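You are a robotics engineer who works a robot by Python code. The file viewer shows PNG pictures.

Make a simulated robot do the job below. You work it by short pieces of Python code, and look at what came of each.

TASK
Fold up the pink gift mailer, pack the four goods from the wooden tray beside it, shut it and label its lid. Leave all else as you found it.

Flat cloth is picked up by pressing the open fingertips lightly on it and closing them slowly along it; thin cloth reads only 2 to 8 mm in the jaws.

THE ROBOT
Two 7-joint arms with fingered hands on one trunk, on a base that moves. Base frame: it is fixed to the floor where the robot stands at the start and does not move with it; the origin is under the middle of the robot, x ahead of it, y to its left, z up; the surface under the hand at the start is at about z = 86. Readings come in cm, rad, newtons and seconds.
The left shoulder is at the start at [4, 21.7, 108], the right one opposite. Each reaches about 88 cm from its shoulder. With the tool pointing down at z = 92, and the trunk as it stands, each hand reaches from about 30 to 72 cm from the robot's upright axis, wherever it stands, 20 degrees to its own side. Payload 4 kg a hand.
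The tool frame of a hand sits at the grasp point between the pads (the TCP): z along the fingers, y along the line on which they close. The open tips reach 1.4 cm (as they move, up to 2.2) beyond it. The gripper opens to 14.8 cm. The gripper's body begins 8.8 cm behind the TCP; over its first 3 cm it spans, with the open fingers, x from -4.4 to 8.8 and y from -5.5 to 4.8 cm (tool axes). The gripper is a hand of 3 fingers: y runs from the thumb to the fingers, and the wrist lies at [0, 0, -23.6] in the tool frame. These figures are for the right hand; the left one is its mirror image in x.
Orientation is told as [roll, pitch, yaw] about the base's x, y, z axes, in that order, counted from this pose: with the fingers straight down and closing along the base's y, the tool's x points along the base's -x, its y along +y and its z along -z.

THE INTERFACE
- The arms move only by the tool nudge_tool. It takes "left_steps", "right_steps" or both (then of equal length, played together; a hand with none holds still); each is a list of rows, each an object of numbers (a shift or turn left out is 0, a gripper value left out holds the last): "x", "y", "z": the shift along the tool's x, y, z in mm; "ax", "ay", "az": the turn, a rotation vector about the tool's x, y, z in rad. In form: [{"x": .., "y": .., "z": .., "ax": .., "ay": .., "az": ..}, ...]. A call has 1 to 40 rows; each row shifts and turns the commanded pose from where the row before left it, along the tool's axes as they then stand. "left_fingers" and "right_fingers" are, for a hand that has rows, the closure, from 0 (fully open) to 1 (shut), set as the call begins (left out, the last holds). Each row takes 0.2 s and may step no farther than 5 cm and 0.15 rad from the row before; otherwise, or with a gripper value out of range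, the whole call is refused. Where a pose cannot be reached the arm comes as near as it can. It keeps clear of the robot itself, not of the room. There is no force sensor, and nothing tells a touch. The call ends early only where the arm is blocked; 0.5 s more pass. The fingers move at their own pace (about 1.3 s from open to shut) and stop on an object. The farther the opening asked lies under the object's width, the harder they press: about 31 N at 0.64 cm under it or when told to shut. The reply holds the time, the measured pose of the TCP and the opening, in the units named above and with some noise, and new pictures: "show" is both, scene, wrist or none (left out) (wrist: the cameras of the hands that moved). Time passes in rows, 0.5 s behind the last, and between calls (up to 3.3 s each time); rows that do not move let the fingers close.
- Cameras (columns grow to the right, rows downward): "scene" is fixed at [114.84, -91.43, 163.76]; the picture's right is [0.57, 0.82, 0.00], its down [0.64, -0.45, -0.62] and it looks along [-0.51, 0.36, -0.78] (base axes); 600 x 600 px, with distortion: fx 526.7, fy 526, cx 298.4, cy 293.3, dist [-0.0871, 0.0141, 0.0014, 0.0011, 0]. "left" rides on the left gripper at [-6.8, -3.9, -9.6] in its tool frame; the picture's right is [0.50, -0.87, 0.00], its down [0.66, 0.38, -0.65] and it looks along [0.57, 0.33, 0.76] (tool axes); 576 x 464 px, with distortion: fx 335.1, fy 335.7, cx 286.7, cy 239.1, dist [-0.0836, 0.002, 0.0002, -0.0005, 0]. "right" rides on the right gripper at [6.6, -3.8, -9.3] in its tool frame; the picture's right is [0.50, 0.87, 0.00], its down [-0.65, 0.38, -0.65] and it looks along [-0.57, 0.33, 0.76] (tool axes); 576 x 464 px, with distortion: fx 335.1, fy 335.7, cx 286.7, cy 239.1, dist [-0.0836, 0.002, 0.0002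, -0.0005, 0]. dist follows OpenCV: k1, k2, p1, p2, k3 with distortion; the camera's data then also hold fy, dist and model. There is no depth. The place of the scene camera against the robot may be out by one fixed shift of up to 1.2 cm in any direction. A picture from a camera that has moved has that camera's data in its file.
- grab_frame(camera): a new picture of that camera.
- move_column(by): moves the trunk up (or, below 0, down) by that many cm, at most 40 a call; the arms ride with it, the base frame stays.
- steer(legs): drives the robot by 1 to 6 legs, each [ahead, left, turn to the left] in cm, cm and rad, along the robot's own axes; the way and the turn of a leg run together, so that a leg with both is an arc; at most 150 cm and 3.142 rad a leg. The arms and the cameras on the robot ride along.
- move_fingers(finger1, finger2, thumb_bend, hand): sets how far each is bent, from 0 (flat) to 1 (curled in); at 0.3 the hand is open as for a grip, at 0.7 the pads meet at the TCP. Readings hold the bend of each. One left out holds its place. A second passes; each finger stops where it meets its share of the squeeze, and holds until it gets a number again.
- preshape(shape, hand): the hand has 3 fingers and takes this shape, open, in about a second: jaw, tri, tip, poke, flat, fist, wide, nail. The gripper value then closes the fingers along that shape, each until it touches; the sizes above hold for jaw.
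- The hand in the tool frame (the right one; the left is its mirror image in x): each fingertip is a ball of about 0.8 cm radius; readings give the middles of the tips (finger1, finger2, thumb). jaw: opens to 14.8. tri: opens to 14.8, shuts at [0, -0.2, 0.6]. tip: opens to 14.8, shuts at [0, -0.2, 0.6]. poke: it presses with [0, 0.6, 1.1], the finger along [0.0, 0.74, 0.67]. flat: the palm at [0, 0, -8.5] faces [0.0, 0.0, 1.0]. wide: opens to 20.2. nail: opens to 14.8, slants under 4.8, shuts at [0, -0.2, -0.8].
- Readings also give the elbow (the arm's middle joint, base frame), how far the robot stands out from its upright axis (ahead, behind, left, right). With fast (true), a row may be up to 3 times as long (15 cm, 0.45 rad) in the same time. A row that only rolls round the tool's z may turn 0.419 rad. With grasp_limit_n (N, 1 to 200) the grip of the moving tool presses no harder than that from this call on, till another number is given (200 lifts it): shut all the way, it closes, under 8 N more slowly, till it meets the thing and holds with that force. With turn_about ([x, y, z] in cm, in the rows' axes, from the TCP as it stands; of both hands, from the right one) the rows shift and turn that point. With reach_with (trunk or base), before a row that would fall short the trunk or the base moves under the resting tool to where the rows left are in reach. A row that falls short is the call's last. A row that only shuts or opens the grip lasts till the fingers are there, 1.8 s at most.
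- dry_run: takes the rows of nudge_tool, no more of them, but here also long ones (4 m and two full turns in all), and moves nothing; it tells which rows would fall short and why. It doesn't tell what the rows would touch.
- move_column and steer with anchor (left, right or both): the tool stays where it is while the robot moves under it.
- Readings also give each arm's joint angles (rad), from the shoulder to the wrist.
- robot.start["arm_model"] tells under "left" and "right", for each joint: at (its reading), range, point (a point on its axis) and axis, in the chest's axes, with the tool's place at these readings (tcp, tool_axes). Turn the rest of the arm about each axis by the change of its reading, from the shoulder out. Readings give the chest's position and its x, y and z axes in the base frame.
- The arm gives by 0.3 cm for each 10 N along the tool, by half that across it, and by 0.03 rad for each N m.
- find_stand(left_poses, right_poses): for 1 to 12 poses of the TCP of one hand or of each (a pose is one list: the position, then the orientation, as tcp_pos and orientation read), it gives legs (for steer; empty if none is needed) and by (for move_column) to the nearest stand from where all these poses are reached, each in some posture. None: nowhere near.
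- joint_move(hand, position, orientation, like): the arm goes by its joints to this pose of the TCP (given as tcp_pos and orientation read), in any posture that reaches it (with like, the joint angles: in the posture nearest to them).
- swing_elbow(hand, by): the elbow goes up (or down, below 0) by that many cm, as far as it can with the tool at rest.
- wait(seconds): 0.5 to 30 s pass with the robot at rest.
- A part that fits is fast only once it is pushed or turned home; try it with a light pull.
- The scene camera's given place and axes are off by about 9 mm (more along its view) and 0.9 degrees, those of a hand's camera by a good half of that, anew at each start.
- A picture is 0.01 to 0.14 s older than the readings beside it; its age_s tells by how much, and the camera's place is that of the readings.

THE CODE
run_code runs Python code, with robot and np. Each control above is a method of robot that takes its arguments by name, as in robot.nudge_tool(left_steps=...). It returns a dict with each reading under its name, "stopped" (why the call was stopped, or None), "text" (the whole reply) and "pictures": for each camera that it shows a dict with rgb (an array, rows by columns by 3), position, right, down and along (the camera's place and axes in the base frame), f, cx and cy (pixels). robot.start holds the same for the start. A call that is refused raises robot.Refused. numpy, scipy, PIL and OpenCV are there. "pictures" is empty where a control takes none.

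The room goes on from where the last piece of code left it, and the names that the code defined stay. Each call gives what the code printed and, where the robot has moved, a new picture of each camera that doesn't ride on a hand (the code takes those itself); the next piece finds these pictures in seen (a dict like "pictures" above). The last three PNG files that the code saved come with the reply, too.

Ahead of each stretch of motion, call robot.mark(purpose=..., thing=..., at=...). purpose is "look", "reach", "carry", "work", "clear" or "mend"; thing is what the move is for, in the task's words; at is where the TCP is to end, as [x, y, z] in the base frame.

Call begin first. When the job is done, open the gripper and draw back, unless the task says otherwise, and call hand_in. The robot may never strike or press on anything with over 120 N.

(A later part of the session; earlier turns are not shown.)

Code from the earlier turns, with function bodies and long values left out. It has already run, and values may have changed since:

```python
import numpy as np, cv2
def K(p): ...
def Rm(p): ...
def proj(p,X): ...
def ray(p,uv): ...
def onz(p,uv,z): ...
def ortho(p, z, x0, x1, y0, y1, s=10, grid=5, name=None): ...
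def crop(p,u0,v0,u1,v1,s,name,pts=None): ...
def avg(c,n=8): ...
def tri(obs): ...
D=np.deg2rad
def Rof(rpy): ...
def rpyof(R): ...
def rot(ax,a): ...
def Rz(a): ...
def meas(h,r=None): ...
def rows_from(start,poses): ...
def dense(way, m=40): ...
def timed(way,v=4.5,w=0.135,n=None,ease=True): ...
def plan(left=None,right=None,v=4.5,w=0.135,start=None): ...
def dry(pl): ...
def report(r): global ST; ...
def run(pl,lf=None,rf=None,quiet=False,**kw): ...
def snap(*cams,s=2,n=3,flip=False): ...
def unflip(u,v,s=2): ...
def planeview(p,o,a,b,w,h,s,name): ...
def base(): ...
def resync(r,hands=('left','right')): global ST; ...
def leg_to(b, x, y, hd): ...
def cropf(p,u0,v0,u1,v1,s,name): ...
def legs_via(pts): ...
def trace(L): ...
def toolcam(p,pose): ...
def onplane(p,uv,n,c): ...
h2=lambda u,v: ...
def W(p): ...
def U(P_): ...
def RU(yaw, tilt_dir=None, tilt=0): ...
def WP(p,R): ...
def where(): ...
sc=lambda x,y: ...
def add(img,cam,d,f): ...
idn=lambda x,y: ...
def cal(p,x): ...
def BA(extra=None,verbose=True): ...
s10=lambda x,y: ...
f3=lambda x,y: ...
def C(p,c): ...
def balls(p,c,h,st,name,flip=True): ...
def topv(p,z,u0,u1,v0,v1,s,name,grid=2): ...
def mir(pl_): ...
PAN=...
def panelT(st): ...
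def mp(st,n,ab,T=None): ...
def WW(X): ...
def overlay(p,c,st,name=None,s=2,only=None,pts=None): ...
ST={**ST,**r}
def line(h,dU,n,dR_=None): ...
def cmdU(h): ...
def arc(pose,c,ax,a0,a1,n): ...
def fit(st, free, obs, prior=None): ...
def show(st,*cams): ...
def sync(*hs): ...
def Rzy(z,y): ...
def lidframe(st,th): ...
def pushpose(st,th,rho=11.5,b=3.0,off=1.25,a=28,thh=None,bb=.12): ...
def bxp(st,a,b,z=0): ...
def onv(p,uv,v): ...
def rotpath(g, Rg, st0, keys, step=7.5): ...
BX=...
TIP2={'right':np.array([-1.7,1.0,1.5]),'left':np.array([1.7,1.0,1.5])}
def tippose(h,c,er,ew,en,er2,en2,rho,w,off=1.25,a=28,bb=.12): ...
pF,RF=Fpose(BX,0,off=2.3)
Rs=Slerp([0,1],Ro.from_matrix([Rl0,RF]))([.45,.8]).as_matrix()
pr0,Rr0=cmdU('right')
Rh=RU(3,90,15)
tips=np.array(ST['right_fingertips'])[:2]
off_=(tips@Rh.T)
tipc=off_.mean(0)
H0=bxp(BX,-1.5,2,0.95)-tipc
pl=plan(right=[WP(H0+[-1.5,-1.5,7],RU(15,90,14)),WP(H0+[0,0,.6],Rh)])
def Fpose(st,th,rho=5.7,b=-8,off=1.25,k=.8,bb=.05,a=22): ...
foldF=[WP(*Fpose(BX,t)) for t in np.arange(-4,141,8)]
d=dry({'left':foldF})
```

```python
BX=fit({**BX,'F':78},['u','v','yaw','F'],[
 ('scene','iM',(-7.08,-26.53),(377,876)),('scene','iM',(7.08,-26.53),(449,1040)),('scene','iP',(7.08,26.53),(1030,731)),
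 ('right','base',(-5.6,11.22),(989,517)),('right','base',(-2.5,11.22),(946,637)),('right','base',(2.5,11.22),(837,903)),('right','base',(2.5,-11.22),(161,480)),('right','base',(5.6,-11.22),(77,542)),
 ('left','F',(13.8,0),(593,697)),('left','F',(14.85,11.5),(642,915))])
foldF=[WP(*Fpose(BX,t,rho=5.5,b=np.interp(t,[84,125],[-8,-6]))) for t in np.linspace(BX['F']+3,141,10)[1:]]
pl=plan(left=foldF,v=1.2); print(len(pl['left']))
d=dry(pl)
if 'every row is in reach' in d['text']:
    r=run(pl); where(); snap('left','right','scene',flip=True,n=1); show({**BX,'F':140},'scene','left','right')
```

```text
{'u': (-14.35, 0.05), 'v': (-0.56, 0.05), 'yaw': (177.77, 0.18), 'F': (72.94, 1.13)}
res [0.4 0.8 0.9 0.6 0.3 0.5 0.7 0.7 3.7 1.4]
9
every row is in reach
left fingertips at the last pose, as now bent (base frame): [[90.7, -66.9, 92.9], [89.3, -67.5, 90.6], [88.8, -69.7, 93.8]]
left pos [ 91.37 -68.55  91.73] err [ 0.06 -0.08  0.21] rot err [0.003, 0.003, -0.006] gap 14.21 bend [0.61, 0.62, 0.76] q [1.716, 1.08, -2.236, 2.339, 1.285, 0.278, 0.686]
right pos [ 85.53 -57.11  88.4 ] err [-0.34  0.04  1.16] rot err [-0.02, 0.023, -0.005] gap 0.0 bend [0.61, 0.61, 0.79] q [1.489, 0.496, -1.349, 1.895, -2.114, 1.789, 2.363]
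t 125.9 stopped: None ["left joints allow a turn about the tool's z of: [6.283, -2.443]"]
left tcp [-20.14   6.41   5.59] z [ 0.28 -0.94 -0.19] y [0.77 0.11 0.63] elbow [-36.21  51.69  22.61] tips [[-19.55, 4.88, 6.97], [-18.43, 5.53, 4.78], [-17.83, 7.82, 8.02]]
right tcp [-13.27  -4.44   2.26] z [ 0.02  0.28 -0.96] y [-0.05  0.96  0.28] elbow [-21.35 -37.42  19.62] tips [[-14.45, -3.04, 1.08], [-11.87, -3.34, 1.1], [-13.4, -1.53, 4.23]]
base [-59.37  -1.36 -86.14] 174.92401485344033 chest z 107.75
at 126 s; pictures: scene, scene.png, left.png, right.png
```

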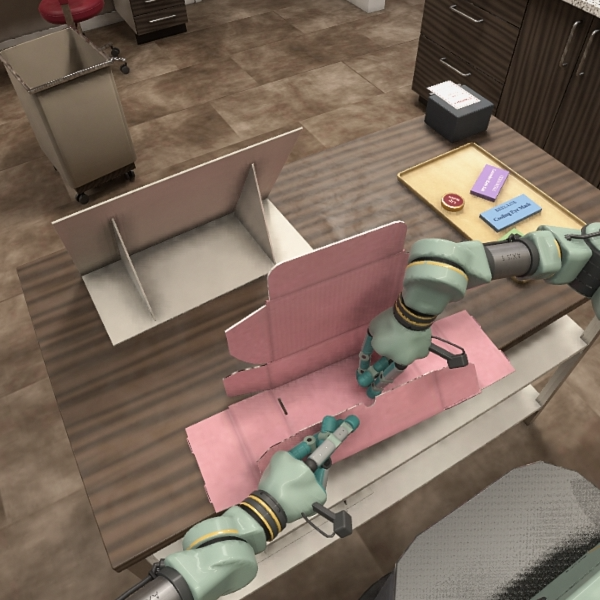

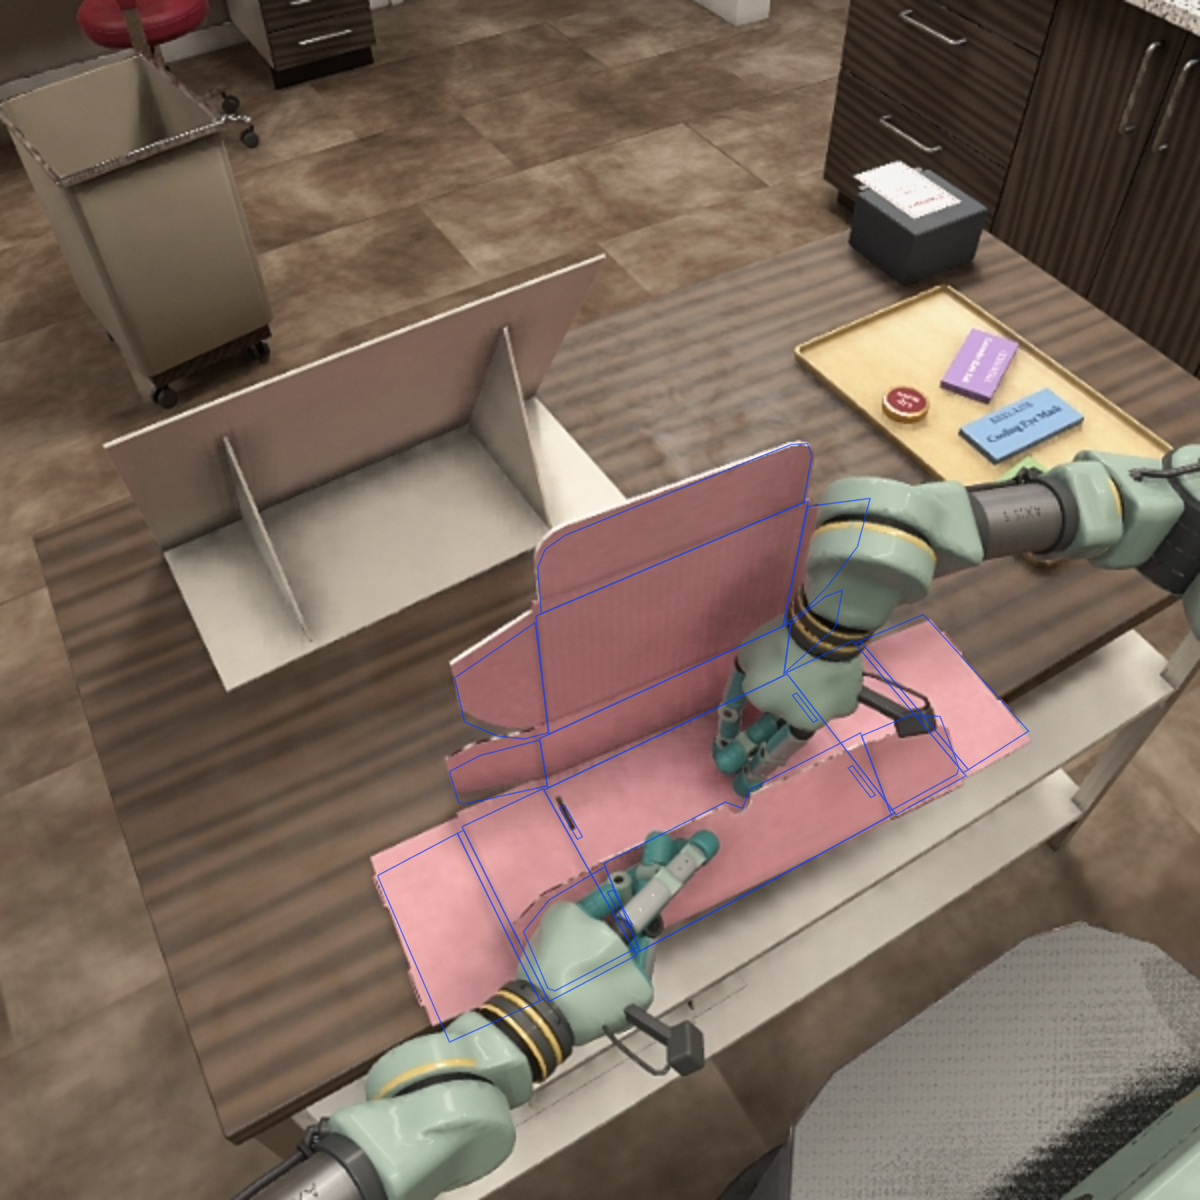

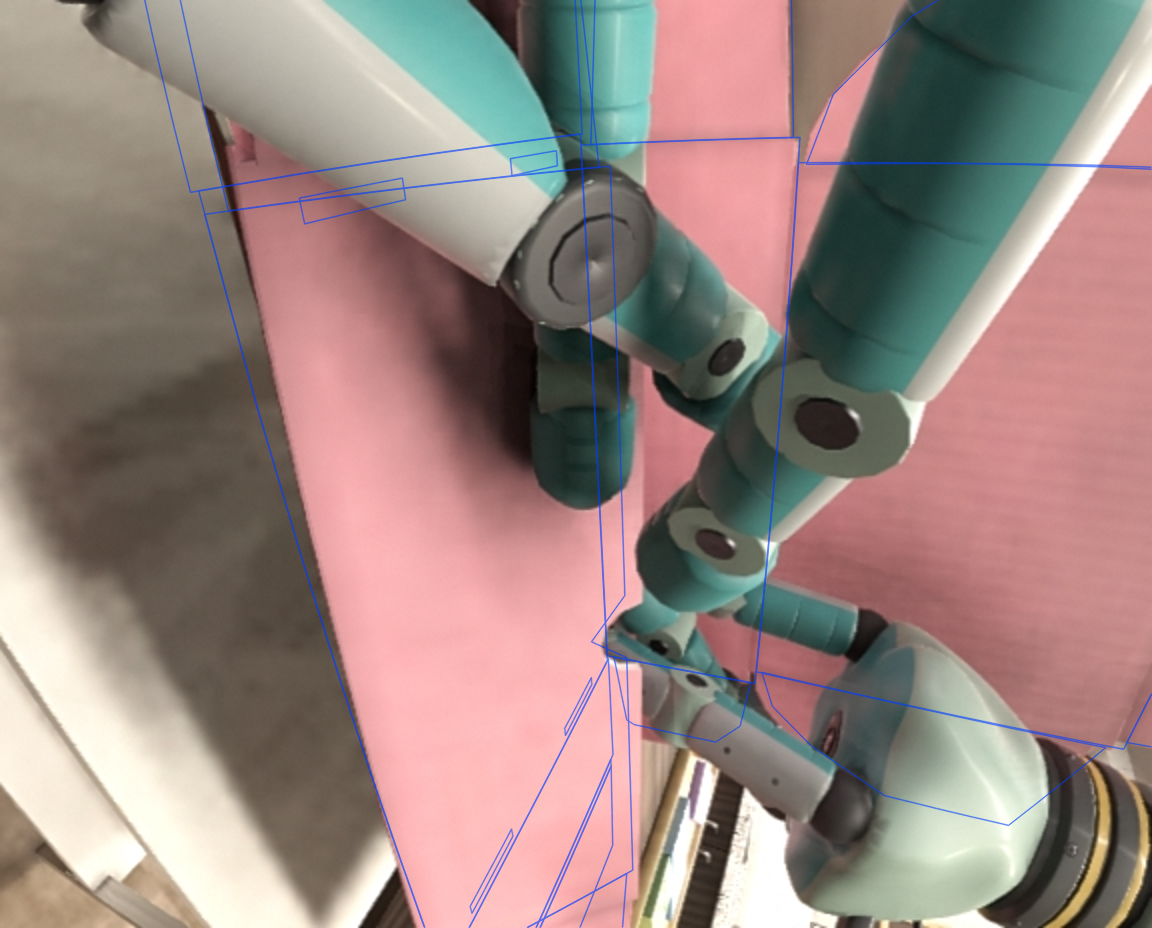

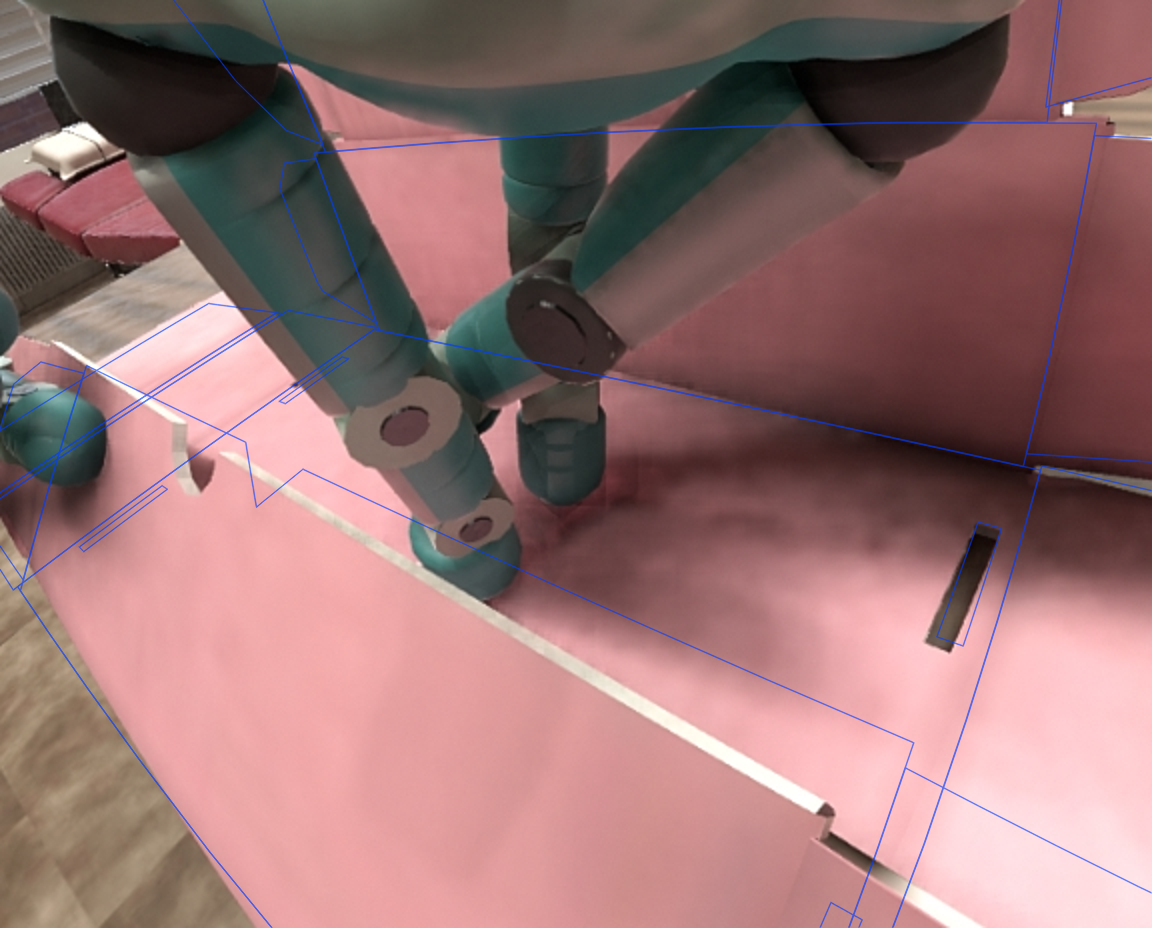

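```python
BX=fit({**BX,'F':133},['u','v','yaw','F'],[
 ('scene','iM',(-7.08,-26.53),(371,858)),('scene','iP',(7.08,26.53),(1029,737)),('scene','iP',(-7.08,26.53),(931,620)),('scene','F',(14.85,11.5),(861,738)),('scene','fM',(-26.9,-16.9),(449,662)),
 ('right','base',(-5.6,11.22),(987,527)),('right','base',(-2.5,11.22),(938,648)),('right','F',(14.85,11.5),(828,808)),('right','F',(13.8,0),(197,490)),('right','F',(14.85,-11.5),(53,343)),
 ('left','F',(13.8,0),(603,645)),('left','F',(14.85,11.5),(639,895))])
t_,R_=meas('left'); tip=U(t_+R_@np.array(ST['left_fingertips'][1])); q=Rz(-D(BX['yaw']))@(tip-bxp(BX,7.65,0,.1)); th=D(BX['F'])
print(q,'rho',q@[np.cos(th),0,np.sin(th)],'off',-q@[-np.sin(th),0,np.cos(th)])
for k in (0,1):
    t_,R_=meas('right'); print(Rz(-D(BX['yaw']))@(U(t_+R_@np.array(ST['right_fingertips'][k]))-bxp(BX,0,0)))
```

```text
{'u': (-14.07, 0.08), 'v': (-0.3, 0.05), 'yaw': (175.37, 0.28), 'F': (129.98, 1.2)}
res [1.  2.  1.1 2.5 1.8 0.8 0.5 1.9 1.2 2.1 1.8 2.8]
[-2.83 -5.47  4.68] rho 5.405008237904735 off 0.8411702275789325
[0.16 2.76 1.08]
[-2.44  2.85  1.1 ]
at 126 s; pictures: none, as the robot has not moved
```

```python
dd=Rz(D(BX['yaw']))@np.array([-.45,0,-1.0])
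r=run({'left':line('left',dd,3)}); snap('left','right','scene',flip=True,n=1); show({**BX,'F':141},'scene','left','right')
```

```text
left pos [ 90.83 -68.54  91.02] err [-0.03 -0.15  0.5 ] rot err [0.007, 0.005, -0.007] gap 14.21 bend [0.61, 0.62, 0.76] q [1.651, 1.077, -2.19, 2.309, 1.22, 0.276, 0.728]
right pos [ 85.54 -57.18  88.33] err [-0.33 -0.03  1.09] rot err [-0.016, 0.024, -0.007] gap 0.0 bend [0.6, 0.61, 0.79] q [1.482, 0.496, -1.347, 1.899, -2.121, 1.791, 2.363]
t 127.1 stopped: None ["left joints allow a turn about the tool's z of: [6.283, -2.443]"]
at 127 s; pictures: scene, scene.png, left.png, right.png
```

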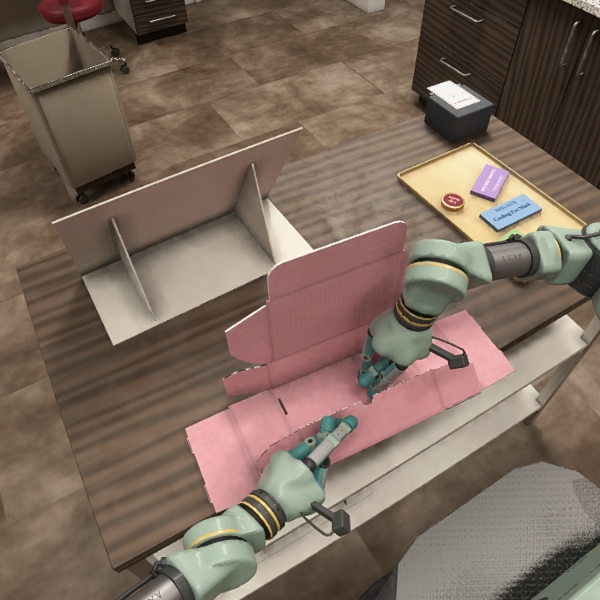

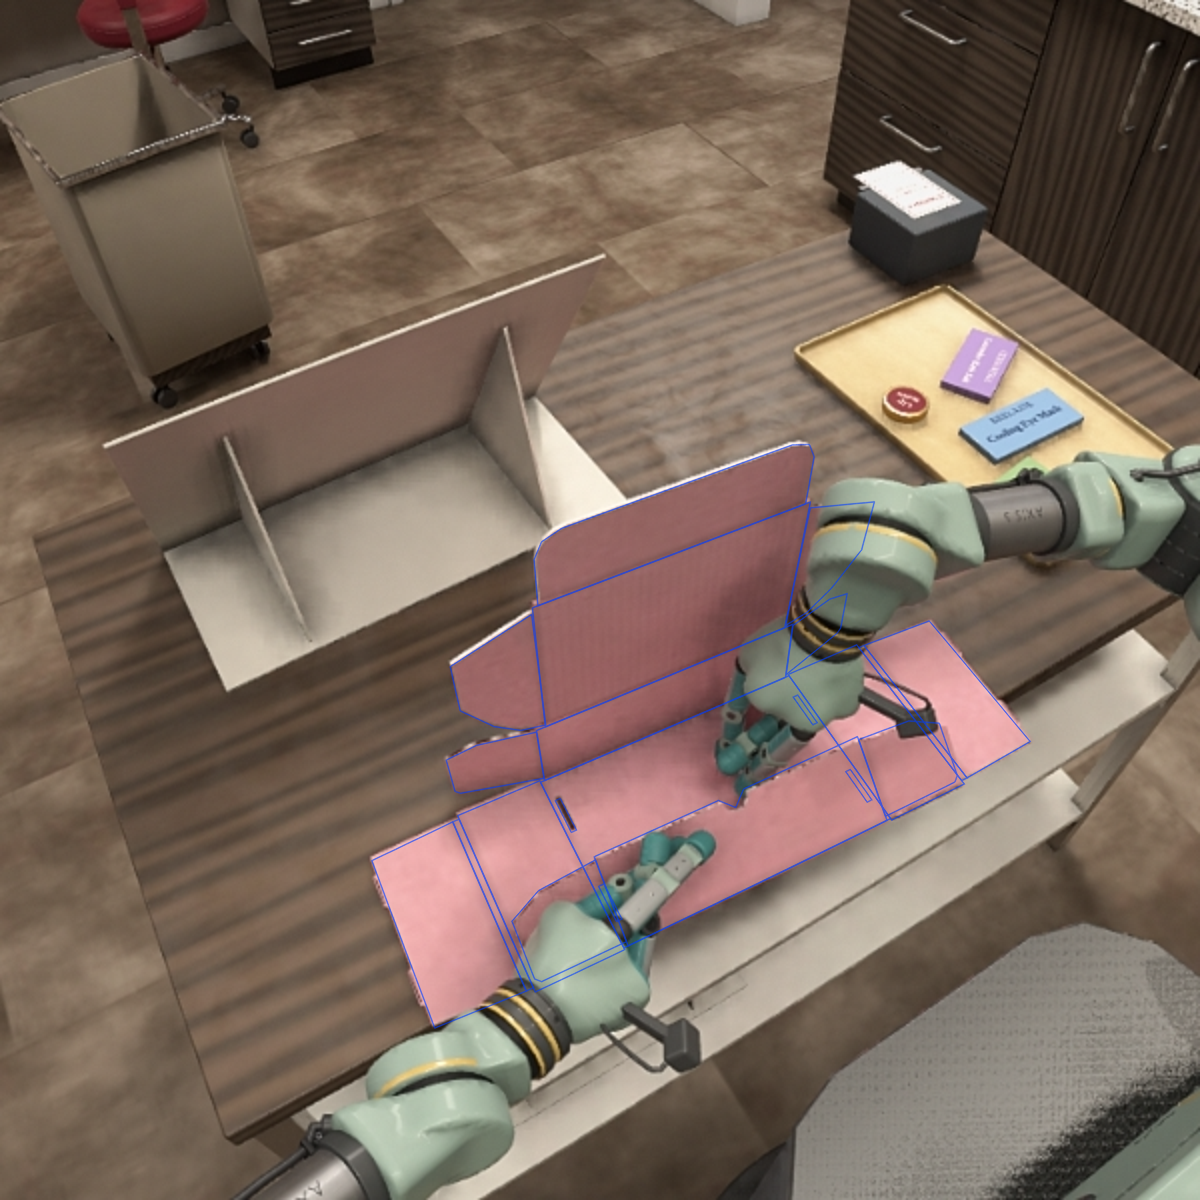

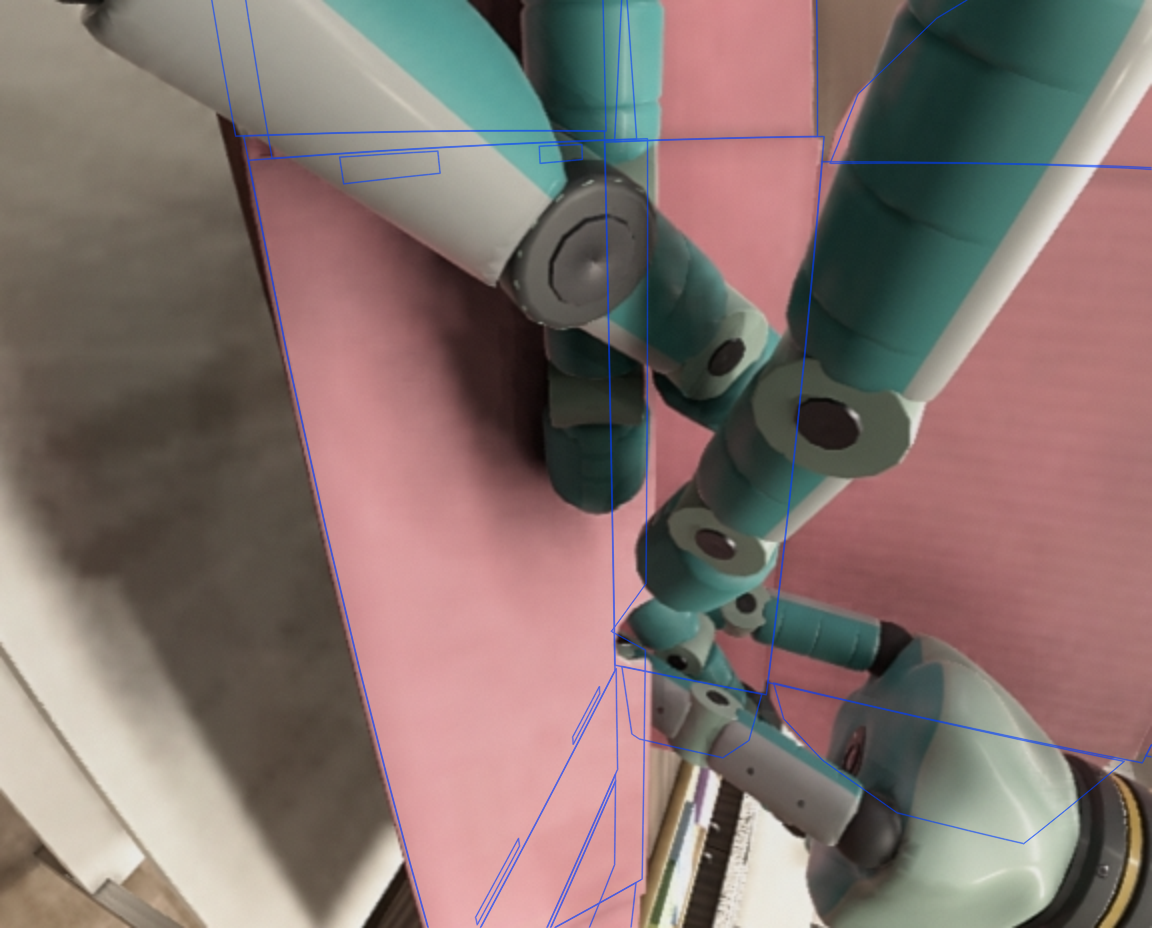

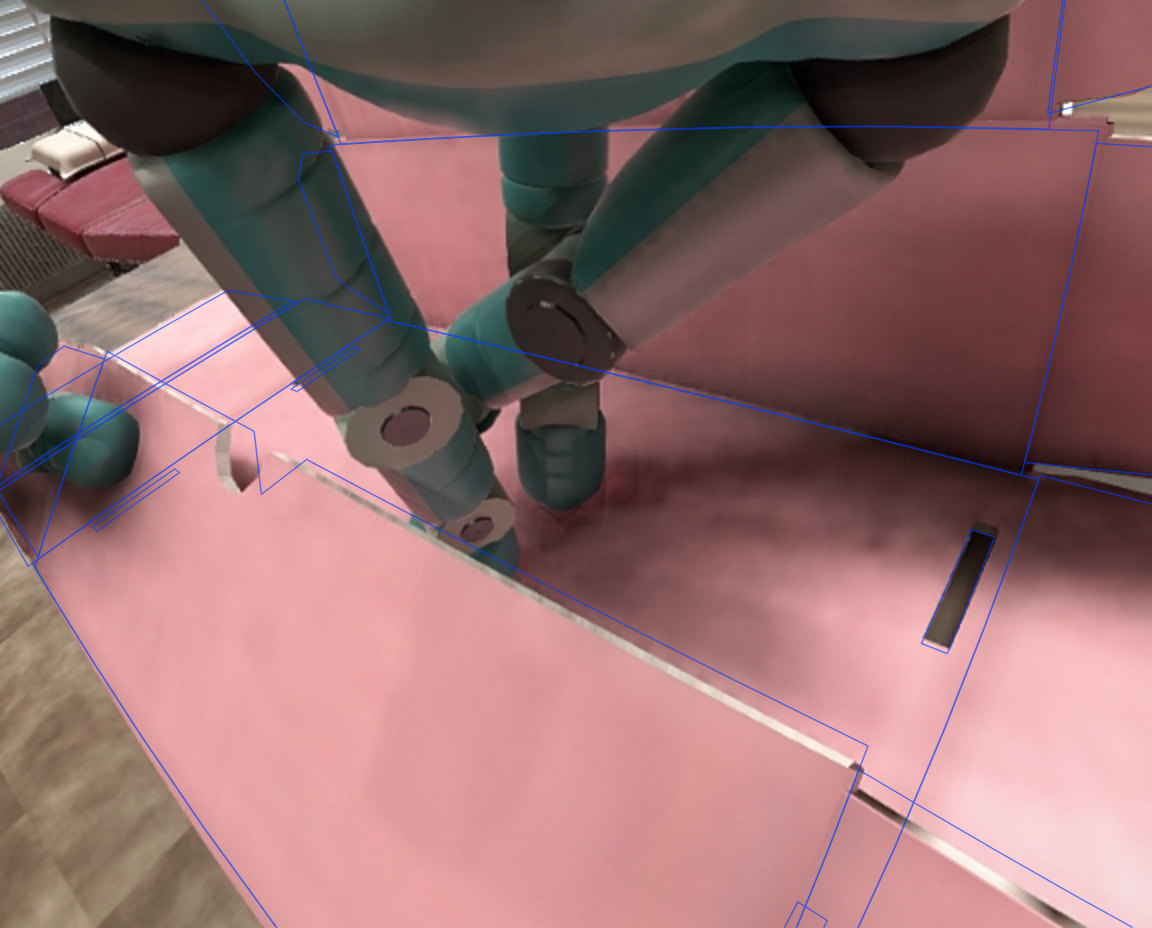

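```python
robot.mark(purpose="work", thing="front wall of the mailer", at=[90.83,-68.54,91.02])
r=robot.wait(seconds=25)
print(r['text'])
import inspect
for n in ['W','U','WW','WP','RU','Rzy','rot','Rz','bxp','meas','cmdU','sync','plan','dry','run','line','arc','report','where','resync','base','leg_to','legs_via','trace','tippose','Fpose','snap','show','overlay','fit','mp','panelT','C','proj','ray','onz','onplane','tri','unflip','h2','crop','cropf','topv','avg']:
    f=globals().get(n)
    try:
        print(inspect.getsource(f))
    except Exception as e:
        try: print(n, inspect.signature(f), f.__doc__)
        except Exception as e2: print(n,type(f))
print(BX)
print(PAN)
```

```text
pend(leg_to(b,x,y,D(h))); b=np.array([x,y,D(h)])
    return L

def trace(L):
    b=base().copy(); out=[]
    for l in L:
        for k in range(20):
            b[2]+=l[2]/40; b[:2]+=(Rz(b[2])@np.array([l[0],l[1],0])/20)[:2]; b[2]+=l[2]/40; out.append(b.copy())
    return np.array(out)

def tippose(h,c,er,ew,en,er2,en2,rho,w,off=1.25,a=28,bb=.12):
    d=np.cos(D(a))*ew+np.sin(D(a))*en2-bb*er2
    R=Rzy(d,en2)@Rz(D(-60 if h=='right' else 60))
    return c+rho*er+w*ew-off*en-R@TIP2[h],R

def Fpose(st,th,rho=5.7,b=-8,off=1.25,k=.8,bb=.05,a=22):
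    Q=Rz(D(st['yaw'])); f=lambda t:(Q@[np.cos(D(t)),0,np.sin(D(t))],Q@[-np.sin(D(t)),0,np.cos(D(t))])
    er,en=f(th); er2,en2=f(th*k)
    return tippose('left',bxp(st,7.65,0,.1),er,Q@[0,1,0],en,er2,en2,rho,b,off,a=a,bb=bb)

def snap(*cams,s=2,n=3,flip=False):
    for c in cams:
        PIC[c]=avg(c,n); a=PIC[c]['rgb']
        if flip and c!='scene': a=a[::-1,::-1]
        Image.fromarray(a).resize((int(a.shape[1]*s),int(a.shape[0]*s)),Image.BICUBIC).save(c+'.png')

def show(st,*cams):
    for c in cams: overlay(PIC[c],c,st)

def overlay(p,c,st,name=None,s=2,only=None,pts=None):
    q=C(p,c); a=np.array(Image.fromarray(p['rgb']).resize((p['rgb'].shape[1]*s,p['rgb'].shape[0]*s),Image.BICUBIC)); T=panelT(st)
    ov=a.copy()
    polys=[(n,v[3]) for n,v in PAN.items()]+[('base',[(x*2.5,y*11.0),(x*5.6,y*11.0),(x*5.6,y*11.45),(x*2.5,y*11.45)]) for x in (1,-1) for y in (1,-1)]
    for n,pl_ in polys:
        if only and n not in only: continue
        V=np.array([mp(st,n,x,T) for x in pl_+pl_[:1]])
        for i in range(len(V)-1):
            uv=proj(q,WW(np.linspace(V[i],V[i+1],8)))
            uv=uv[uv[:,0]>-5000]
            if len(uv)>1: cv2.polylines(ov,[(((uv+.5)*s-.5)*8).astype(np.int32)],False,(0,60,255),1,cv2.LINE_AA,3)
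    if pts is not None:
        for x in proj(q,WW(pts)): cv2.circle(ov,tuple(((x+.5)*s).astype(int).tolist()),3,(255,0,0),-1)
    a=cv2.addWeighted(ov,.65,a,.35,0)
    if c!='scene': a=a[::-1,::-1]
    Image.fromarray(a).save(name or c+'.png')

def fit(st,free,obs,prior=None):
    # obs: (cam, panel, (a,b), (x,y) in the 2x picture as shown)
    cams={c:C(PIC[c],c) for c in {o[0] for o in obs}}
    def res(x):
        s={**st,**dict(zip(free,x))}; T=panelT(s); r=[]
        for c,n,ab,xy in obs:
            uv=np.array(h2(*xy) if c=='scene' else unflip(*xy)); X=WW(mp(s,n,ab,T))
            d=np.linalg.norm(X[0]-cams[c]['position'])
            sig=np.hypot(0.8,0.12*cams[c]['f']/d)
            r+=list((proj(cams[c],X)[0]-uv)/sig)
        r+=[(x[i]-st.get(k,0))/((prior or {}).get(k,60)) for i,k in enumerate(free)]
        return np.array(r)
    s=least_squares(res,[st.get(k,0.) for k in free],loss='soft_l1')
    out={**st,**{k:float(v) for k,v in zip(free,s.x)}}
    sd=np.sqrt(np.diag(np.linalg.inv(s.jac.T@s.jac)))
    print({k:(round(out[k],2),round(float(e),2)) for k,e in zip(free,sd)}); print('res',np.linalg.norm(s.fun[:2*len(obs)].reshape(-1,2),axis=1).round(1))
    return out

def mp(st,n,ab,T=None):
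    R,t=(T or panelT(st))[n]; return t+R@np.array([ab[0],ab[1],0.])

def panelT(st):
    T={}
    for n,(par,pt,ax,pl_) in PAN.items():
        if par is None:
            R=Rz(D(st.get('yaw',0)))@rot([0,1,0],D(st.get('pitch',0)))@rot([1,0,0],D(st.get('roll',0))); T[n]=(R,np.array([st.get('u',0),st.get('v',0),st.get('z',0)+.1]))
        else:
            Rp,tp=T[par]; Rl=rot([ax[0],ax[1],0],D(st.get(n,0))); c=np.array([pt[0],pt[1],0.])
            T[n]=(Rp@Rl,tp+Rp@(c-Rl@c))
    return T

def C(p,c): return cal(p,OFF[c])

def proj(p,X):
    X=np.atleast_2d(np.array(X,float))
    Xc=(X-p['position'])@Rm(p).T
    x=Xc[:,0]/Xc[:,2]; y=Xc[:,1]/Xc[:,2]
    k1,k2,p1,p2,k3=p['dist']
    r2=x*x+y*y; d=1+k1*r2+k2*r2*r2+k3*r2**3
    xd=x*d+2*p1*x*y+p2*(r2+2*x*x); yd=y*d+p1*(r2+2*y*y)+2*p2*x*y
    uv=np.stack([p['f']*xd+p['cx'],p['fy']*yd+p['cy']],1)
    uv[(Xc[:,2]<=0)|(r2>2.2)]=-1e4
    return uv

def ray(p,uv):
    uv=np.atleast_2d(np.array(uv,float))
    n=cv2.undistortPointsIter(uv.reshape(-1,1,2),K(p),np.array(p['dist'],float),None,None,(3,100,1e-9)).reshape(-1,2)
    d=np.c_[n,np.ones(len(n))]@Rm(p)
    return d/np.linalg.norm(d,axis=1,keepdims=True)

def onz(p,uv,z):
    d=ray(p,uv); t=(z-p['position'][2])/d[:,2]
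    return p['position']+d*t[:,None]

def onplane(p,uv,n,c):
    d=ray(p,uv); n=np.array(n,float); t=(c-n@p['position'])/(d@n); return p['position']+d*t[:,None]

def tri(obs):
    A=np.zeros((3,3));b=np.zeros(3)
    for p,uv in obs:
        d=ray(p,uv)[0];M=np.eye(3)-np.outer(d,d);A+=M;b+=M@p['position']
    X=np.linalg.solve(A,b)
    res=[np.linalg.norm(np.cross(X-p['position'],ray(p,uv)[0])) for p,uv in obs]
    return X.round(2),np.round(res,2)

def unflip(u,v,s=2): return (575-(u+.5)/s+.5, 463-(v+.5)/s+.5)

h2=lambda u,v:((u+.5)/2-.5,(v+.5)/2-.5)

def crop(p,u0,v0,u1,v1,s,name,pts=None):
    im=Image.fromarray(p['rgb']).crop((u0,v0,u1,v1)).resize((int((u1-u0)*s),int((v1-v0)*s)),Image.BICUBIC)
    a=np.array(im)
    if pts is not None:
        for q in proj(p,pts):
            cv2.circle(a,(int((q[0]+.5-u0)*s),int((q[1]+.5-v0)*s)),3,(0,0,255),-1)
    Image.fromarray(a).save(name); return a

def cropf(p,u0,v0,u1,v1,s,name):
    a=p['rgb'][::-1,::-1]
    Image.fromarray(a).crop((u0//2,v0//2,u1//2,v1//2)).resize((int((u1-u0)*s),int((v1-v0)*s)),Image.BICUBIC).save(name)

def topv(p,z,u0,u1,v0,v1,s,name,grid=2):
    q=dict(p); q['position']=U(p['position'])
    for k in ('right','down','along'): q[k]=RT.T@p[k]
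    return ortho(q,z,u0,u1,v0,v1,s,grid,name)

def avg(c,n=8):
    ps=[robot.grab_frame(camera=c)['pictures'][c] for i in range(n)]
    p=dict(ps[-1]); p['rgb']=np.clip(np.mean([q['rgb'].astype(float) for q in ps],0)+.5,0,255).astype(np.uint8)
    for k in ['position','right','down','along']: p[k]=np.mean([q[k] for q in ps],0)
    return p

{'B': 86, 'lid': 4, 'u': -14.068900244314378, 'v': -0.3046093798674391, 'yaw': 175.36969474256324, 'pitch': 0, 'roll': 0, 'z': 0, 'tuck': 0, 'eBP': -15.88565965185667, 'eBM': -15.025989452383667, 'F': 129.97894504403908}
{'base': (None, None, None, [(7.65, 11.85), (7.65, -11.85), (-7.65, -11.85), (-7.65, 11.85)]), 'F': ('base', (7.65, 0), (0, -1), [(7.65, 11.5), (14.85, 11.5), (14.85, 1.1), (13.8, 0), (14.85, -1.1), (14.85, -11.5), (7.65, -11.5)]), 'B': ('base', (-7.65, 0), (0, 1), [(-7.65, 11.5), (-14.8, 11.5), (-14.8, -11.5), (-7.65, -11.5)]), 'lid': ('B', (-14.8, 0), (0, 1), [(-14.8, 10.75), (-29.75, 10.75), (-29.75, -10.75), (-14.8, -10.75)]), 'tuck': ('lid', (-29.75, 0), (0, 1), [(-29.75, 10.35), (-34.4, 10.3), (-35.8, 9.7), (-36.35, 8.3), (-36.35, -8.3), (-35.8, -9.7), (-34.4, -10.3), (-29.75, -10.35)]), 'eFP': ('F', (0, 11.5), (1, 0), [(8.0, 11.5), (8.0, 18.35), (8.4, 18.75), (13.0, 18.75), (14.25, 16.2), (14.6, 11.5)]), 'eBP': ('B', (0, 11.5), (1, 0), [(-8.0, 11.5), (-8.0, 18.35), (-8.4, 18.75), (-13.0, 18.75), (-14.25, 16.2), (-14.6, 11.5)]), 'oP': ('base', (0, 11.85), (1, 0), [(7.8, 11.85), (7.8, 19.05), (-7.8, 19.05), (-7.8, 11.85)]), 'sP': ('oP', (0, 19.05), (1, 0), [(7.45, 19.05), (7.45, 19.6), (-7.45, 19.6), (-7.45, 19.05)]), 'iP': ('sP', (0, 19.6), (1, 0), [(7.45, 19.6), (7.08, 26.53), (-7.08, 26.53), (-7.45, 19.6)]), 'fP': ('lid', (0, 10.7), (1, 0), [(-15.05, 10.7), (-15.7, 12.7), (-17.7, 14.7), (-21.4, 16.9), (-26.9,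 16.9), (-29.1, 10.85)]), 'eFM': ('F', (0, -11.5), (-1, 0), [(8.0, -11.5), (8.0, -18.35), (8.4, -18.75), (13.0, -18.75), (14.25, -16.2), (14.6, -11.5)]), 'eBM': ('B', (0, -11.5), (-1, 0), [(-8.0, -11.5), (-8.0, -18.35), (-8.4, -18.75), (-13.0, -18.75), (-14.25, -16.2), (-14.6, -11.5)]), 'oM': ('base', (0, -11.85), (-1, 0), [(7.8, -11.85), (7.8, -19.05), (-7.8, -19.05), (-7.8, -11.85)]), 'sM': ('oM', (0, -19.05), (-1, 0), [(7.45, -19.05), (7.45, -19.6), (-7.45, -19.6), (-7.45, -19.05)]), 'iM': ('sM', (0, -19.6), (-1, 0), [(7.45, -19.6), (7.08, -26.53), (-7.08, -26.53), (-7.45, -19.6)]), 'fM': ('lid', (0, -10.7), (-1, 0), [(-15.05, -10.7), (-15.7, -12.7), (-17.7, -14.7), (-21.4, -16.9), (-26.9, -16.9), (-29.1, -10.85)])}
at 152 s; pictures: scene
```

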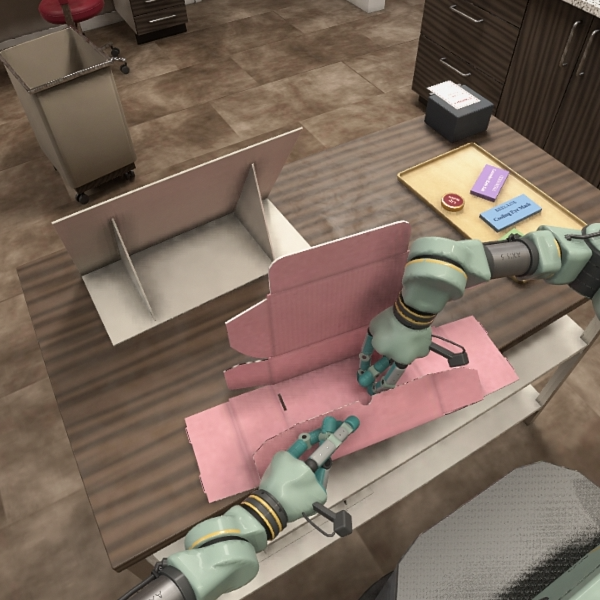

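```python
BX['F']=138
snap('left','right','scene',flip=True,n=2); show(BX,'left','right','scene')
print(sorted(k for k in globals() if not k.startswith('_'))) 
```

```text
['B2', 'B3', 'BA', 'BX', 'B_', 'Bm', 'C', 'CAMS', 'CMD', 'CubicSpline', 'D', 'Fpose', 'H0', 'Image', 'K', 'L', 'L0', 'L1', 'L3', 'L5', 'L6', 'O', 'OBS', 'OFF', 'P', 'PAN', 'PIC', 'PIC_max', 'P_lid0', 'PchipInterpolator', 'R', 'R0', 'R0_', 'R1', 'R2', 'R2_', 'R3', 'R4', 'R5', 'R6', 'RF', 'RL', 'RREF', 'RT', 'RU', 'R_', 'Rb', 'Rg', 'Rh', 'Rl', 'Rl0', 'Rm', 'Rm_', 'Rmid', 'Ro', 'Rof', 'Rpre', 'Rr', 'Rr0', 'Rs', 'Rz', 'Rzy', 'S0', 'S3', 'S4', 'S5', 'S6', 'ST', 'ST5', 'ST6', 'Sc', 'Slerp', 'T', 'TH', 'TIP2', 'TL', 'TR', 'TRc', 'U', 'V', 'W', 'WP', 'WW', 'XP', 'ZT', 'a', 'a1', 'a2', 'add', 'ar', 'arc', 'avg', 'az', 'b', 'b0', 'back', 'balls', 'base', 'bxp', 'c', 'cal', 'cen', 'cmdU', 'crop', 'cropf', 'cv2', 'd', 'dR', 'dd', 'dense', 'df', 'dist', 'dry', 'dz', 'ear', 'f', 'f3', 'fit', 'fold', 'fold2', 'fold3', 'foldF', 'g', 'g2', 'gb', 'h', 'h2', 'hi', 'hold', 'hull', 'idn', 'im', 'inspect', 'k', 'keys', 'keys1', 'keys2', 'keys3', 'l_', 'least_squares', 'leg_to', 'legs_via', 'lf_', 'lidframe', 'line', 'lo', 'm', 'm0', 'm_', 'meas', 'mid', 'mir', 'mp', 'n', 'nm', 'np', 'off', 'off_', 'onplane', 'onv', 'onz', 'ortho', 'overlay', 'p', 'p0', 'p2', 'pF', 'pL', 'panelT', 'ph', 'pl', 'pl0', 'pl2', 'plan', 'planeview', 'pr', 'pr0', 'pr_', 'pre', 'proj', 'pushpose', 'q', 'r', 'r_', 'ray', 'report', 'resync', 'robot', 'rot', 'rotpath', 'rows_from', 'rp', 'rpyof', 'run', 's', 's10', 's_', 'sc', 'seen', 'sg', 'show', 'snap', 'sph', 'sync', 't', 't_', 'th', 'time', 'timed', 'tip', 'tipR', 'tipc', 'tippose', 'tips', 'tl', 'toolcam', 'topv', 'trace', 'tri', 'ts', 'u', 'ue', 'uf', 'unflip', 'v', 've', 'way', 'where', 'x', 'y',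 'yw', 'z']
at 152 s; pictures: left.png, right.png, scene.png
```

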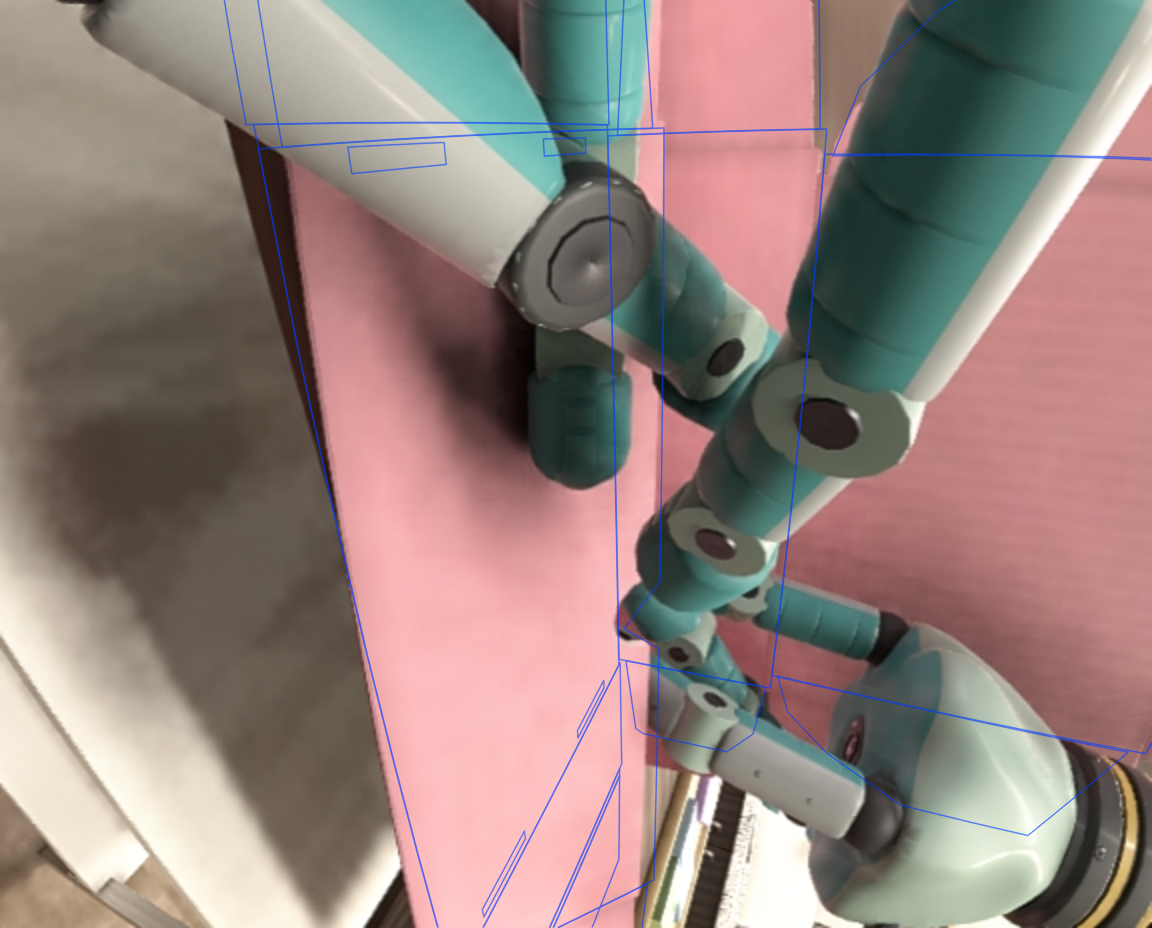

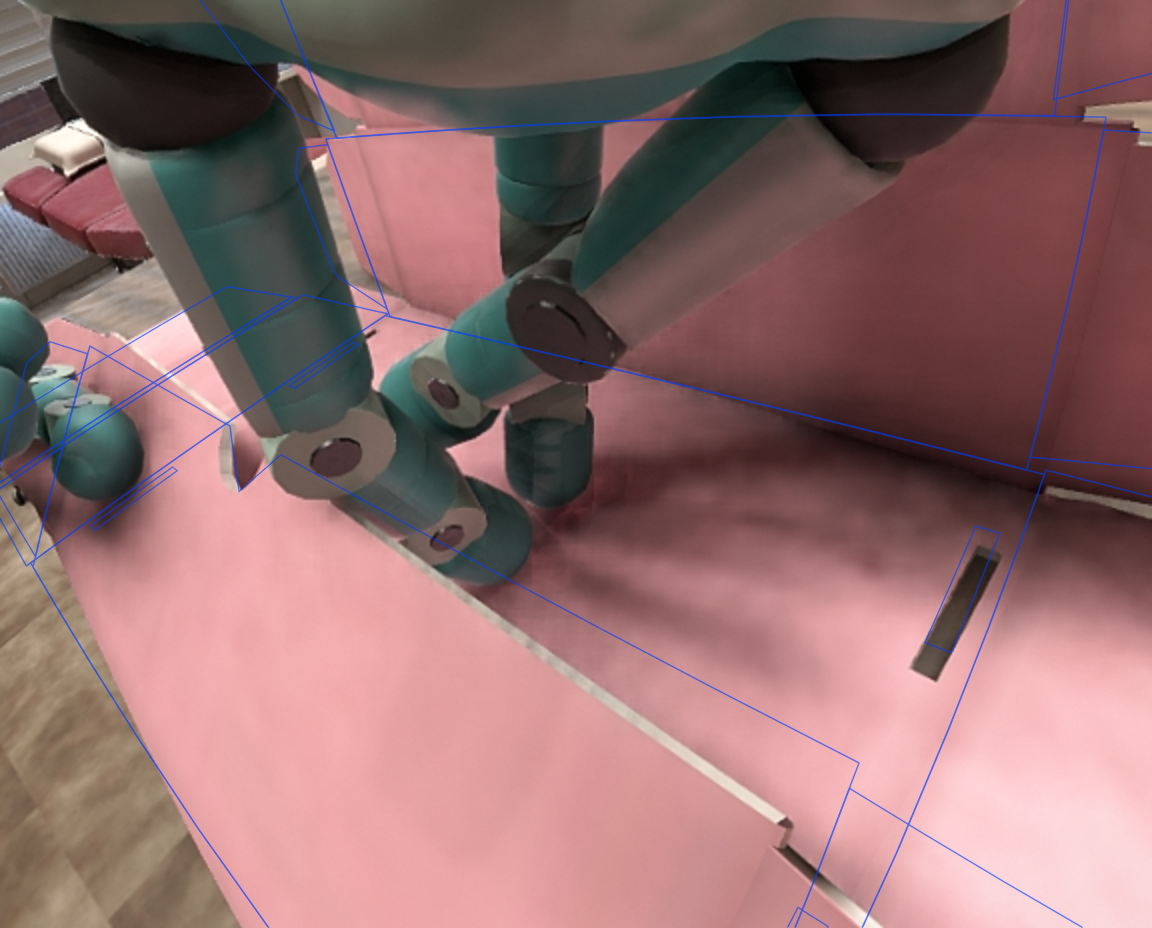

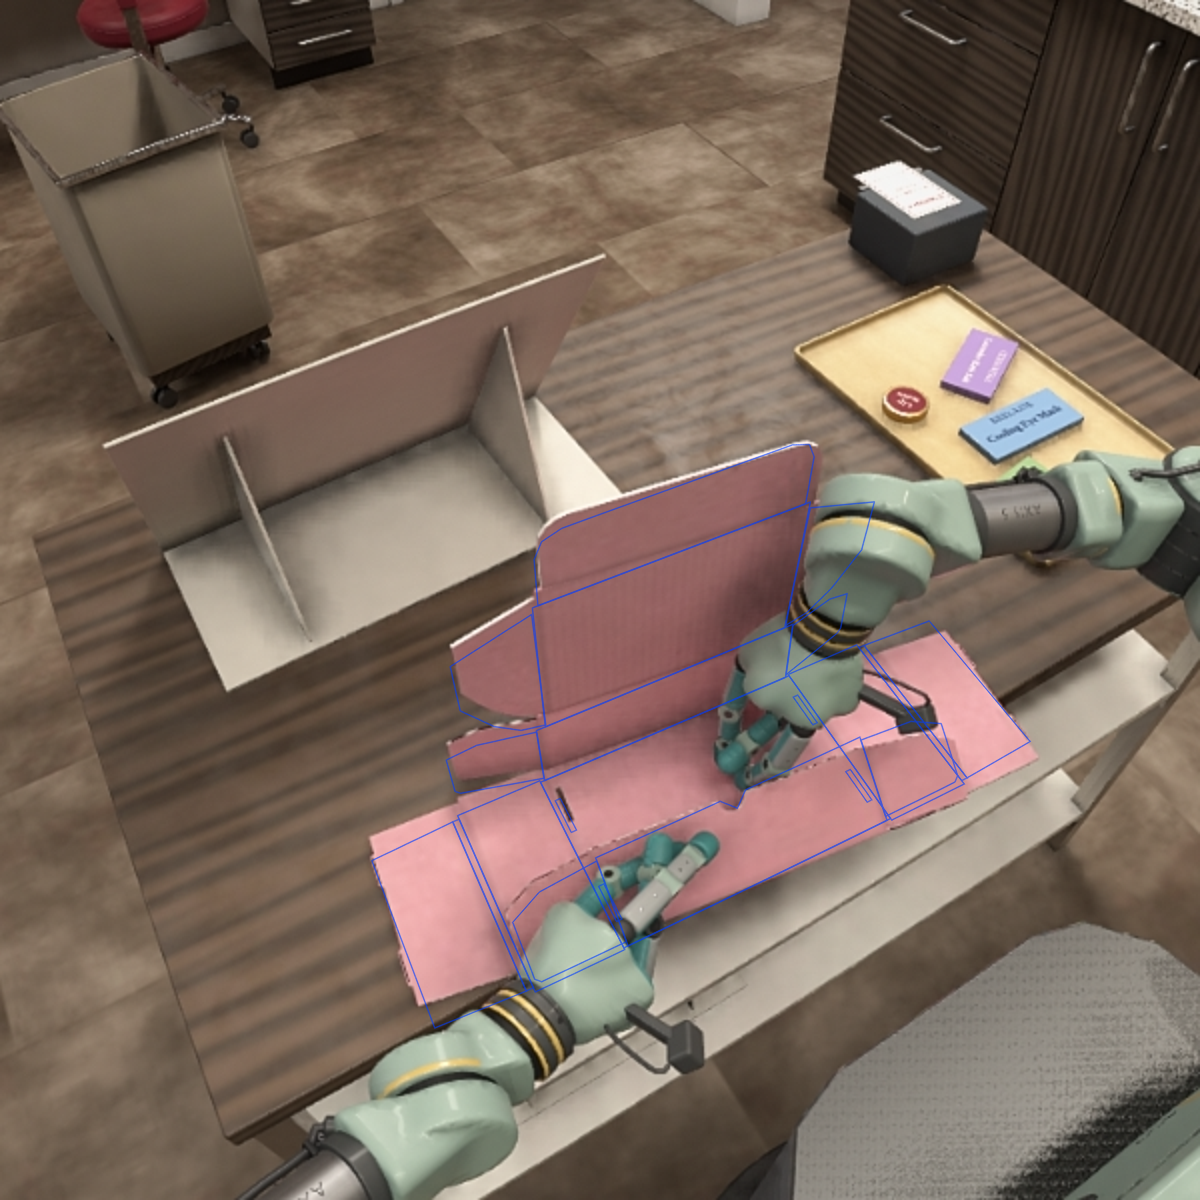

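```python
obs=[('scene','iM',(-7.08,-26.53),(371,836)),('scene','iM',(7.08,-26.53),(418,1004)),('scene','iP',(-7.08,26.53),(945,632)),('scene','iP',(7.08,26.53),(1036,757)),
('right','F',(13.8,0),(243,487)),('right','F',(14.85,11.5),(783,822)),('right','base',(-7.65,11.85),(1047,490)),('right','base',(-5.6,11.2),(988,548)),('right','base',(-2.5,11.2),(923,674)),
('left','F',(14.85,-11.5),(662,148)),('left','B',(-14.8,-11.5),(815,146))]
BX=fit(BX,['u','v','yaw','F','B'],obs); show(BX,'left','right','scene'); where()
for h in ('left','right'):
    p,R=meas(h); tp=U(p+np.array(ST[h+'_fingertips'])@R.T)
    print(h,[( (Rz(-D(BX['yaw']))@(t-[BX['u'],BX['v'],0])).round(2).tolist()) for t in tp])
```

```text
{'u': (-13.93, 0.08), 'v': (-0.19, 0.05), 'yaw': (171.52, 0.24), 'F': (139.29, 1.21), 'B': (67.58, 2.96)}
res [1.4 1.  1.2 1.2 0.8 2.2 2.5 1.2 0.3 6.1 0.4]
left tcp [-19.6    6.45   4.88] z [ 0.28 -0.94 -0.18] y [0.77 0.11 0.63] elbow [-36.2   51.56  21.78] tips [[-19.01, 4.92, 6.27], [-17.89, 5.61, 4.46], [-17.3, 7.87, 7.31]]
right tcp [-13.29  -4.38   2.19] z [ 0.02  0.28 -0.96] y [-0.05  0.96  0.28] elbow [-21.35 -37.42  19.62] tips [[-14.51, -2.84, 0.97], [-11.86, -3.28, 1.03], [-13.42, -1.46, 4.15]]
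base [-59.38  -1.36 -86.14] 174.92401485344033 chest z 108.02
left [[5.78, -4.3, 6.27], [4.77, -5.15, 4.46], [4.51, -7.48, 7.31]]
right [[0.18, 2.71, 0.97], [-2.51, 2.75, 1.03], [-0.7, 1.18, 4.15]]
at 152 s; pictures: left.png, right.png, scene.png
```

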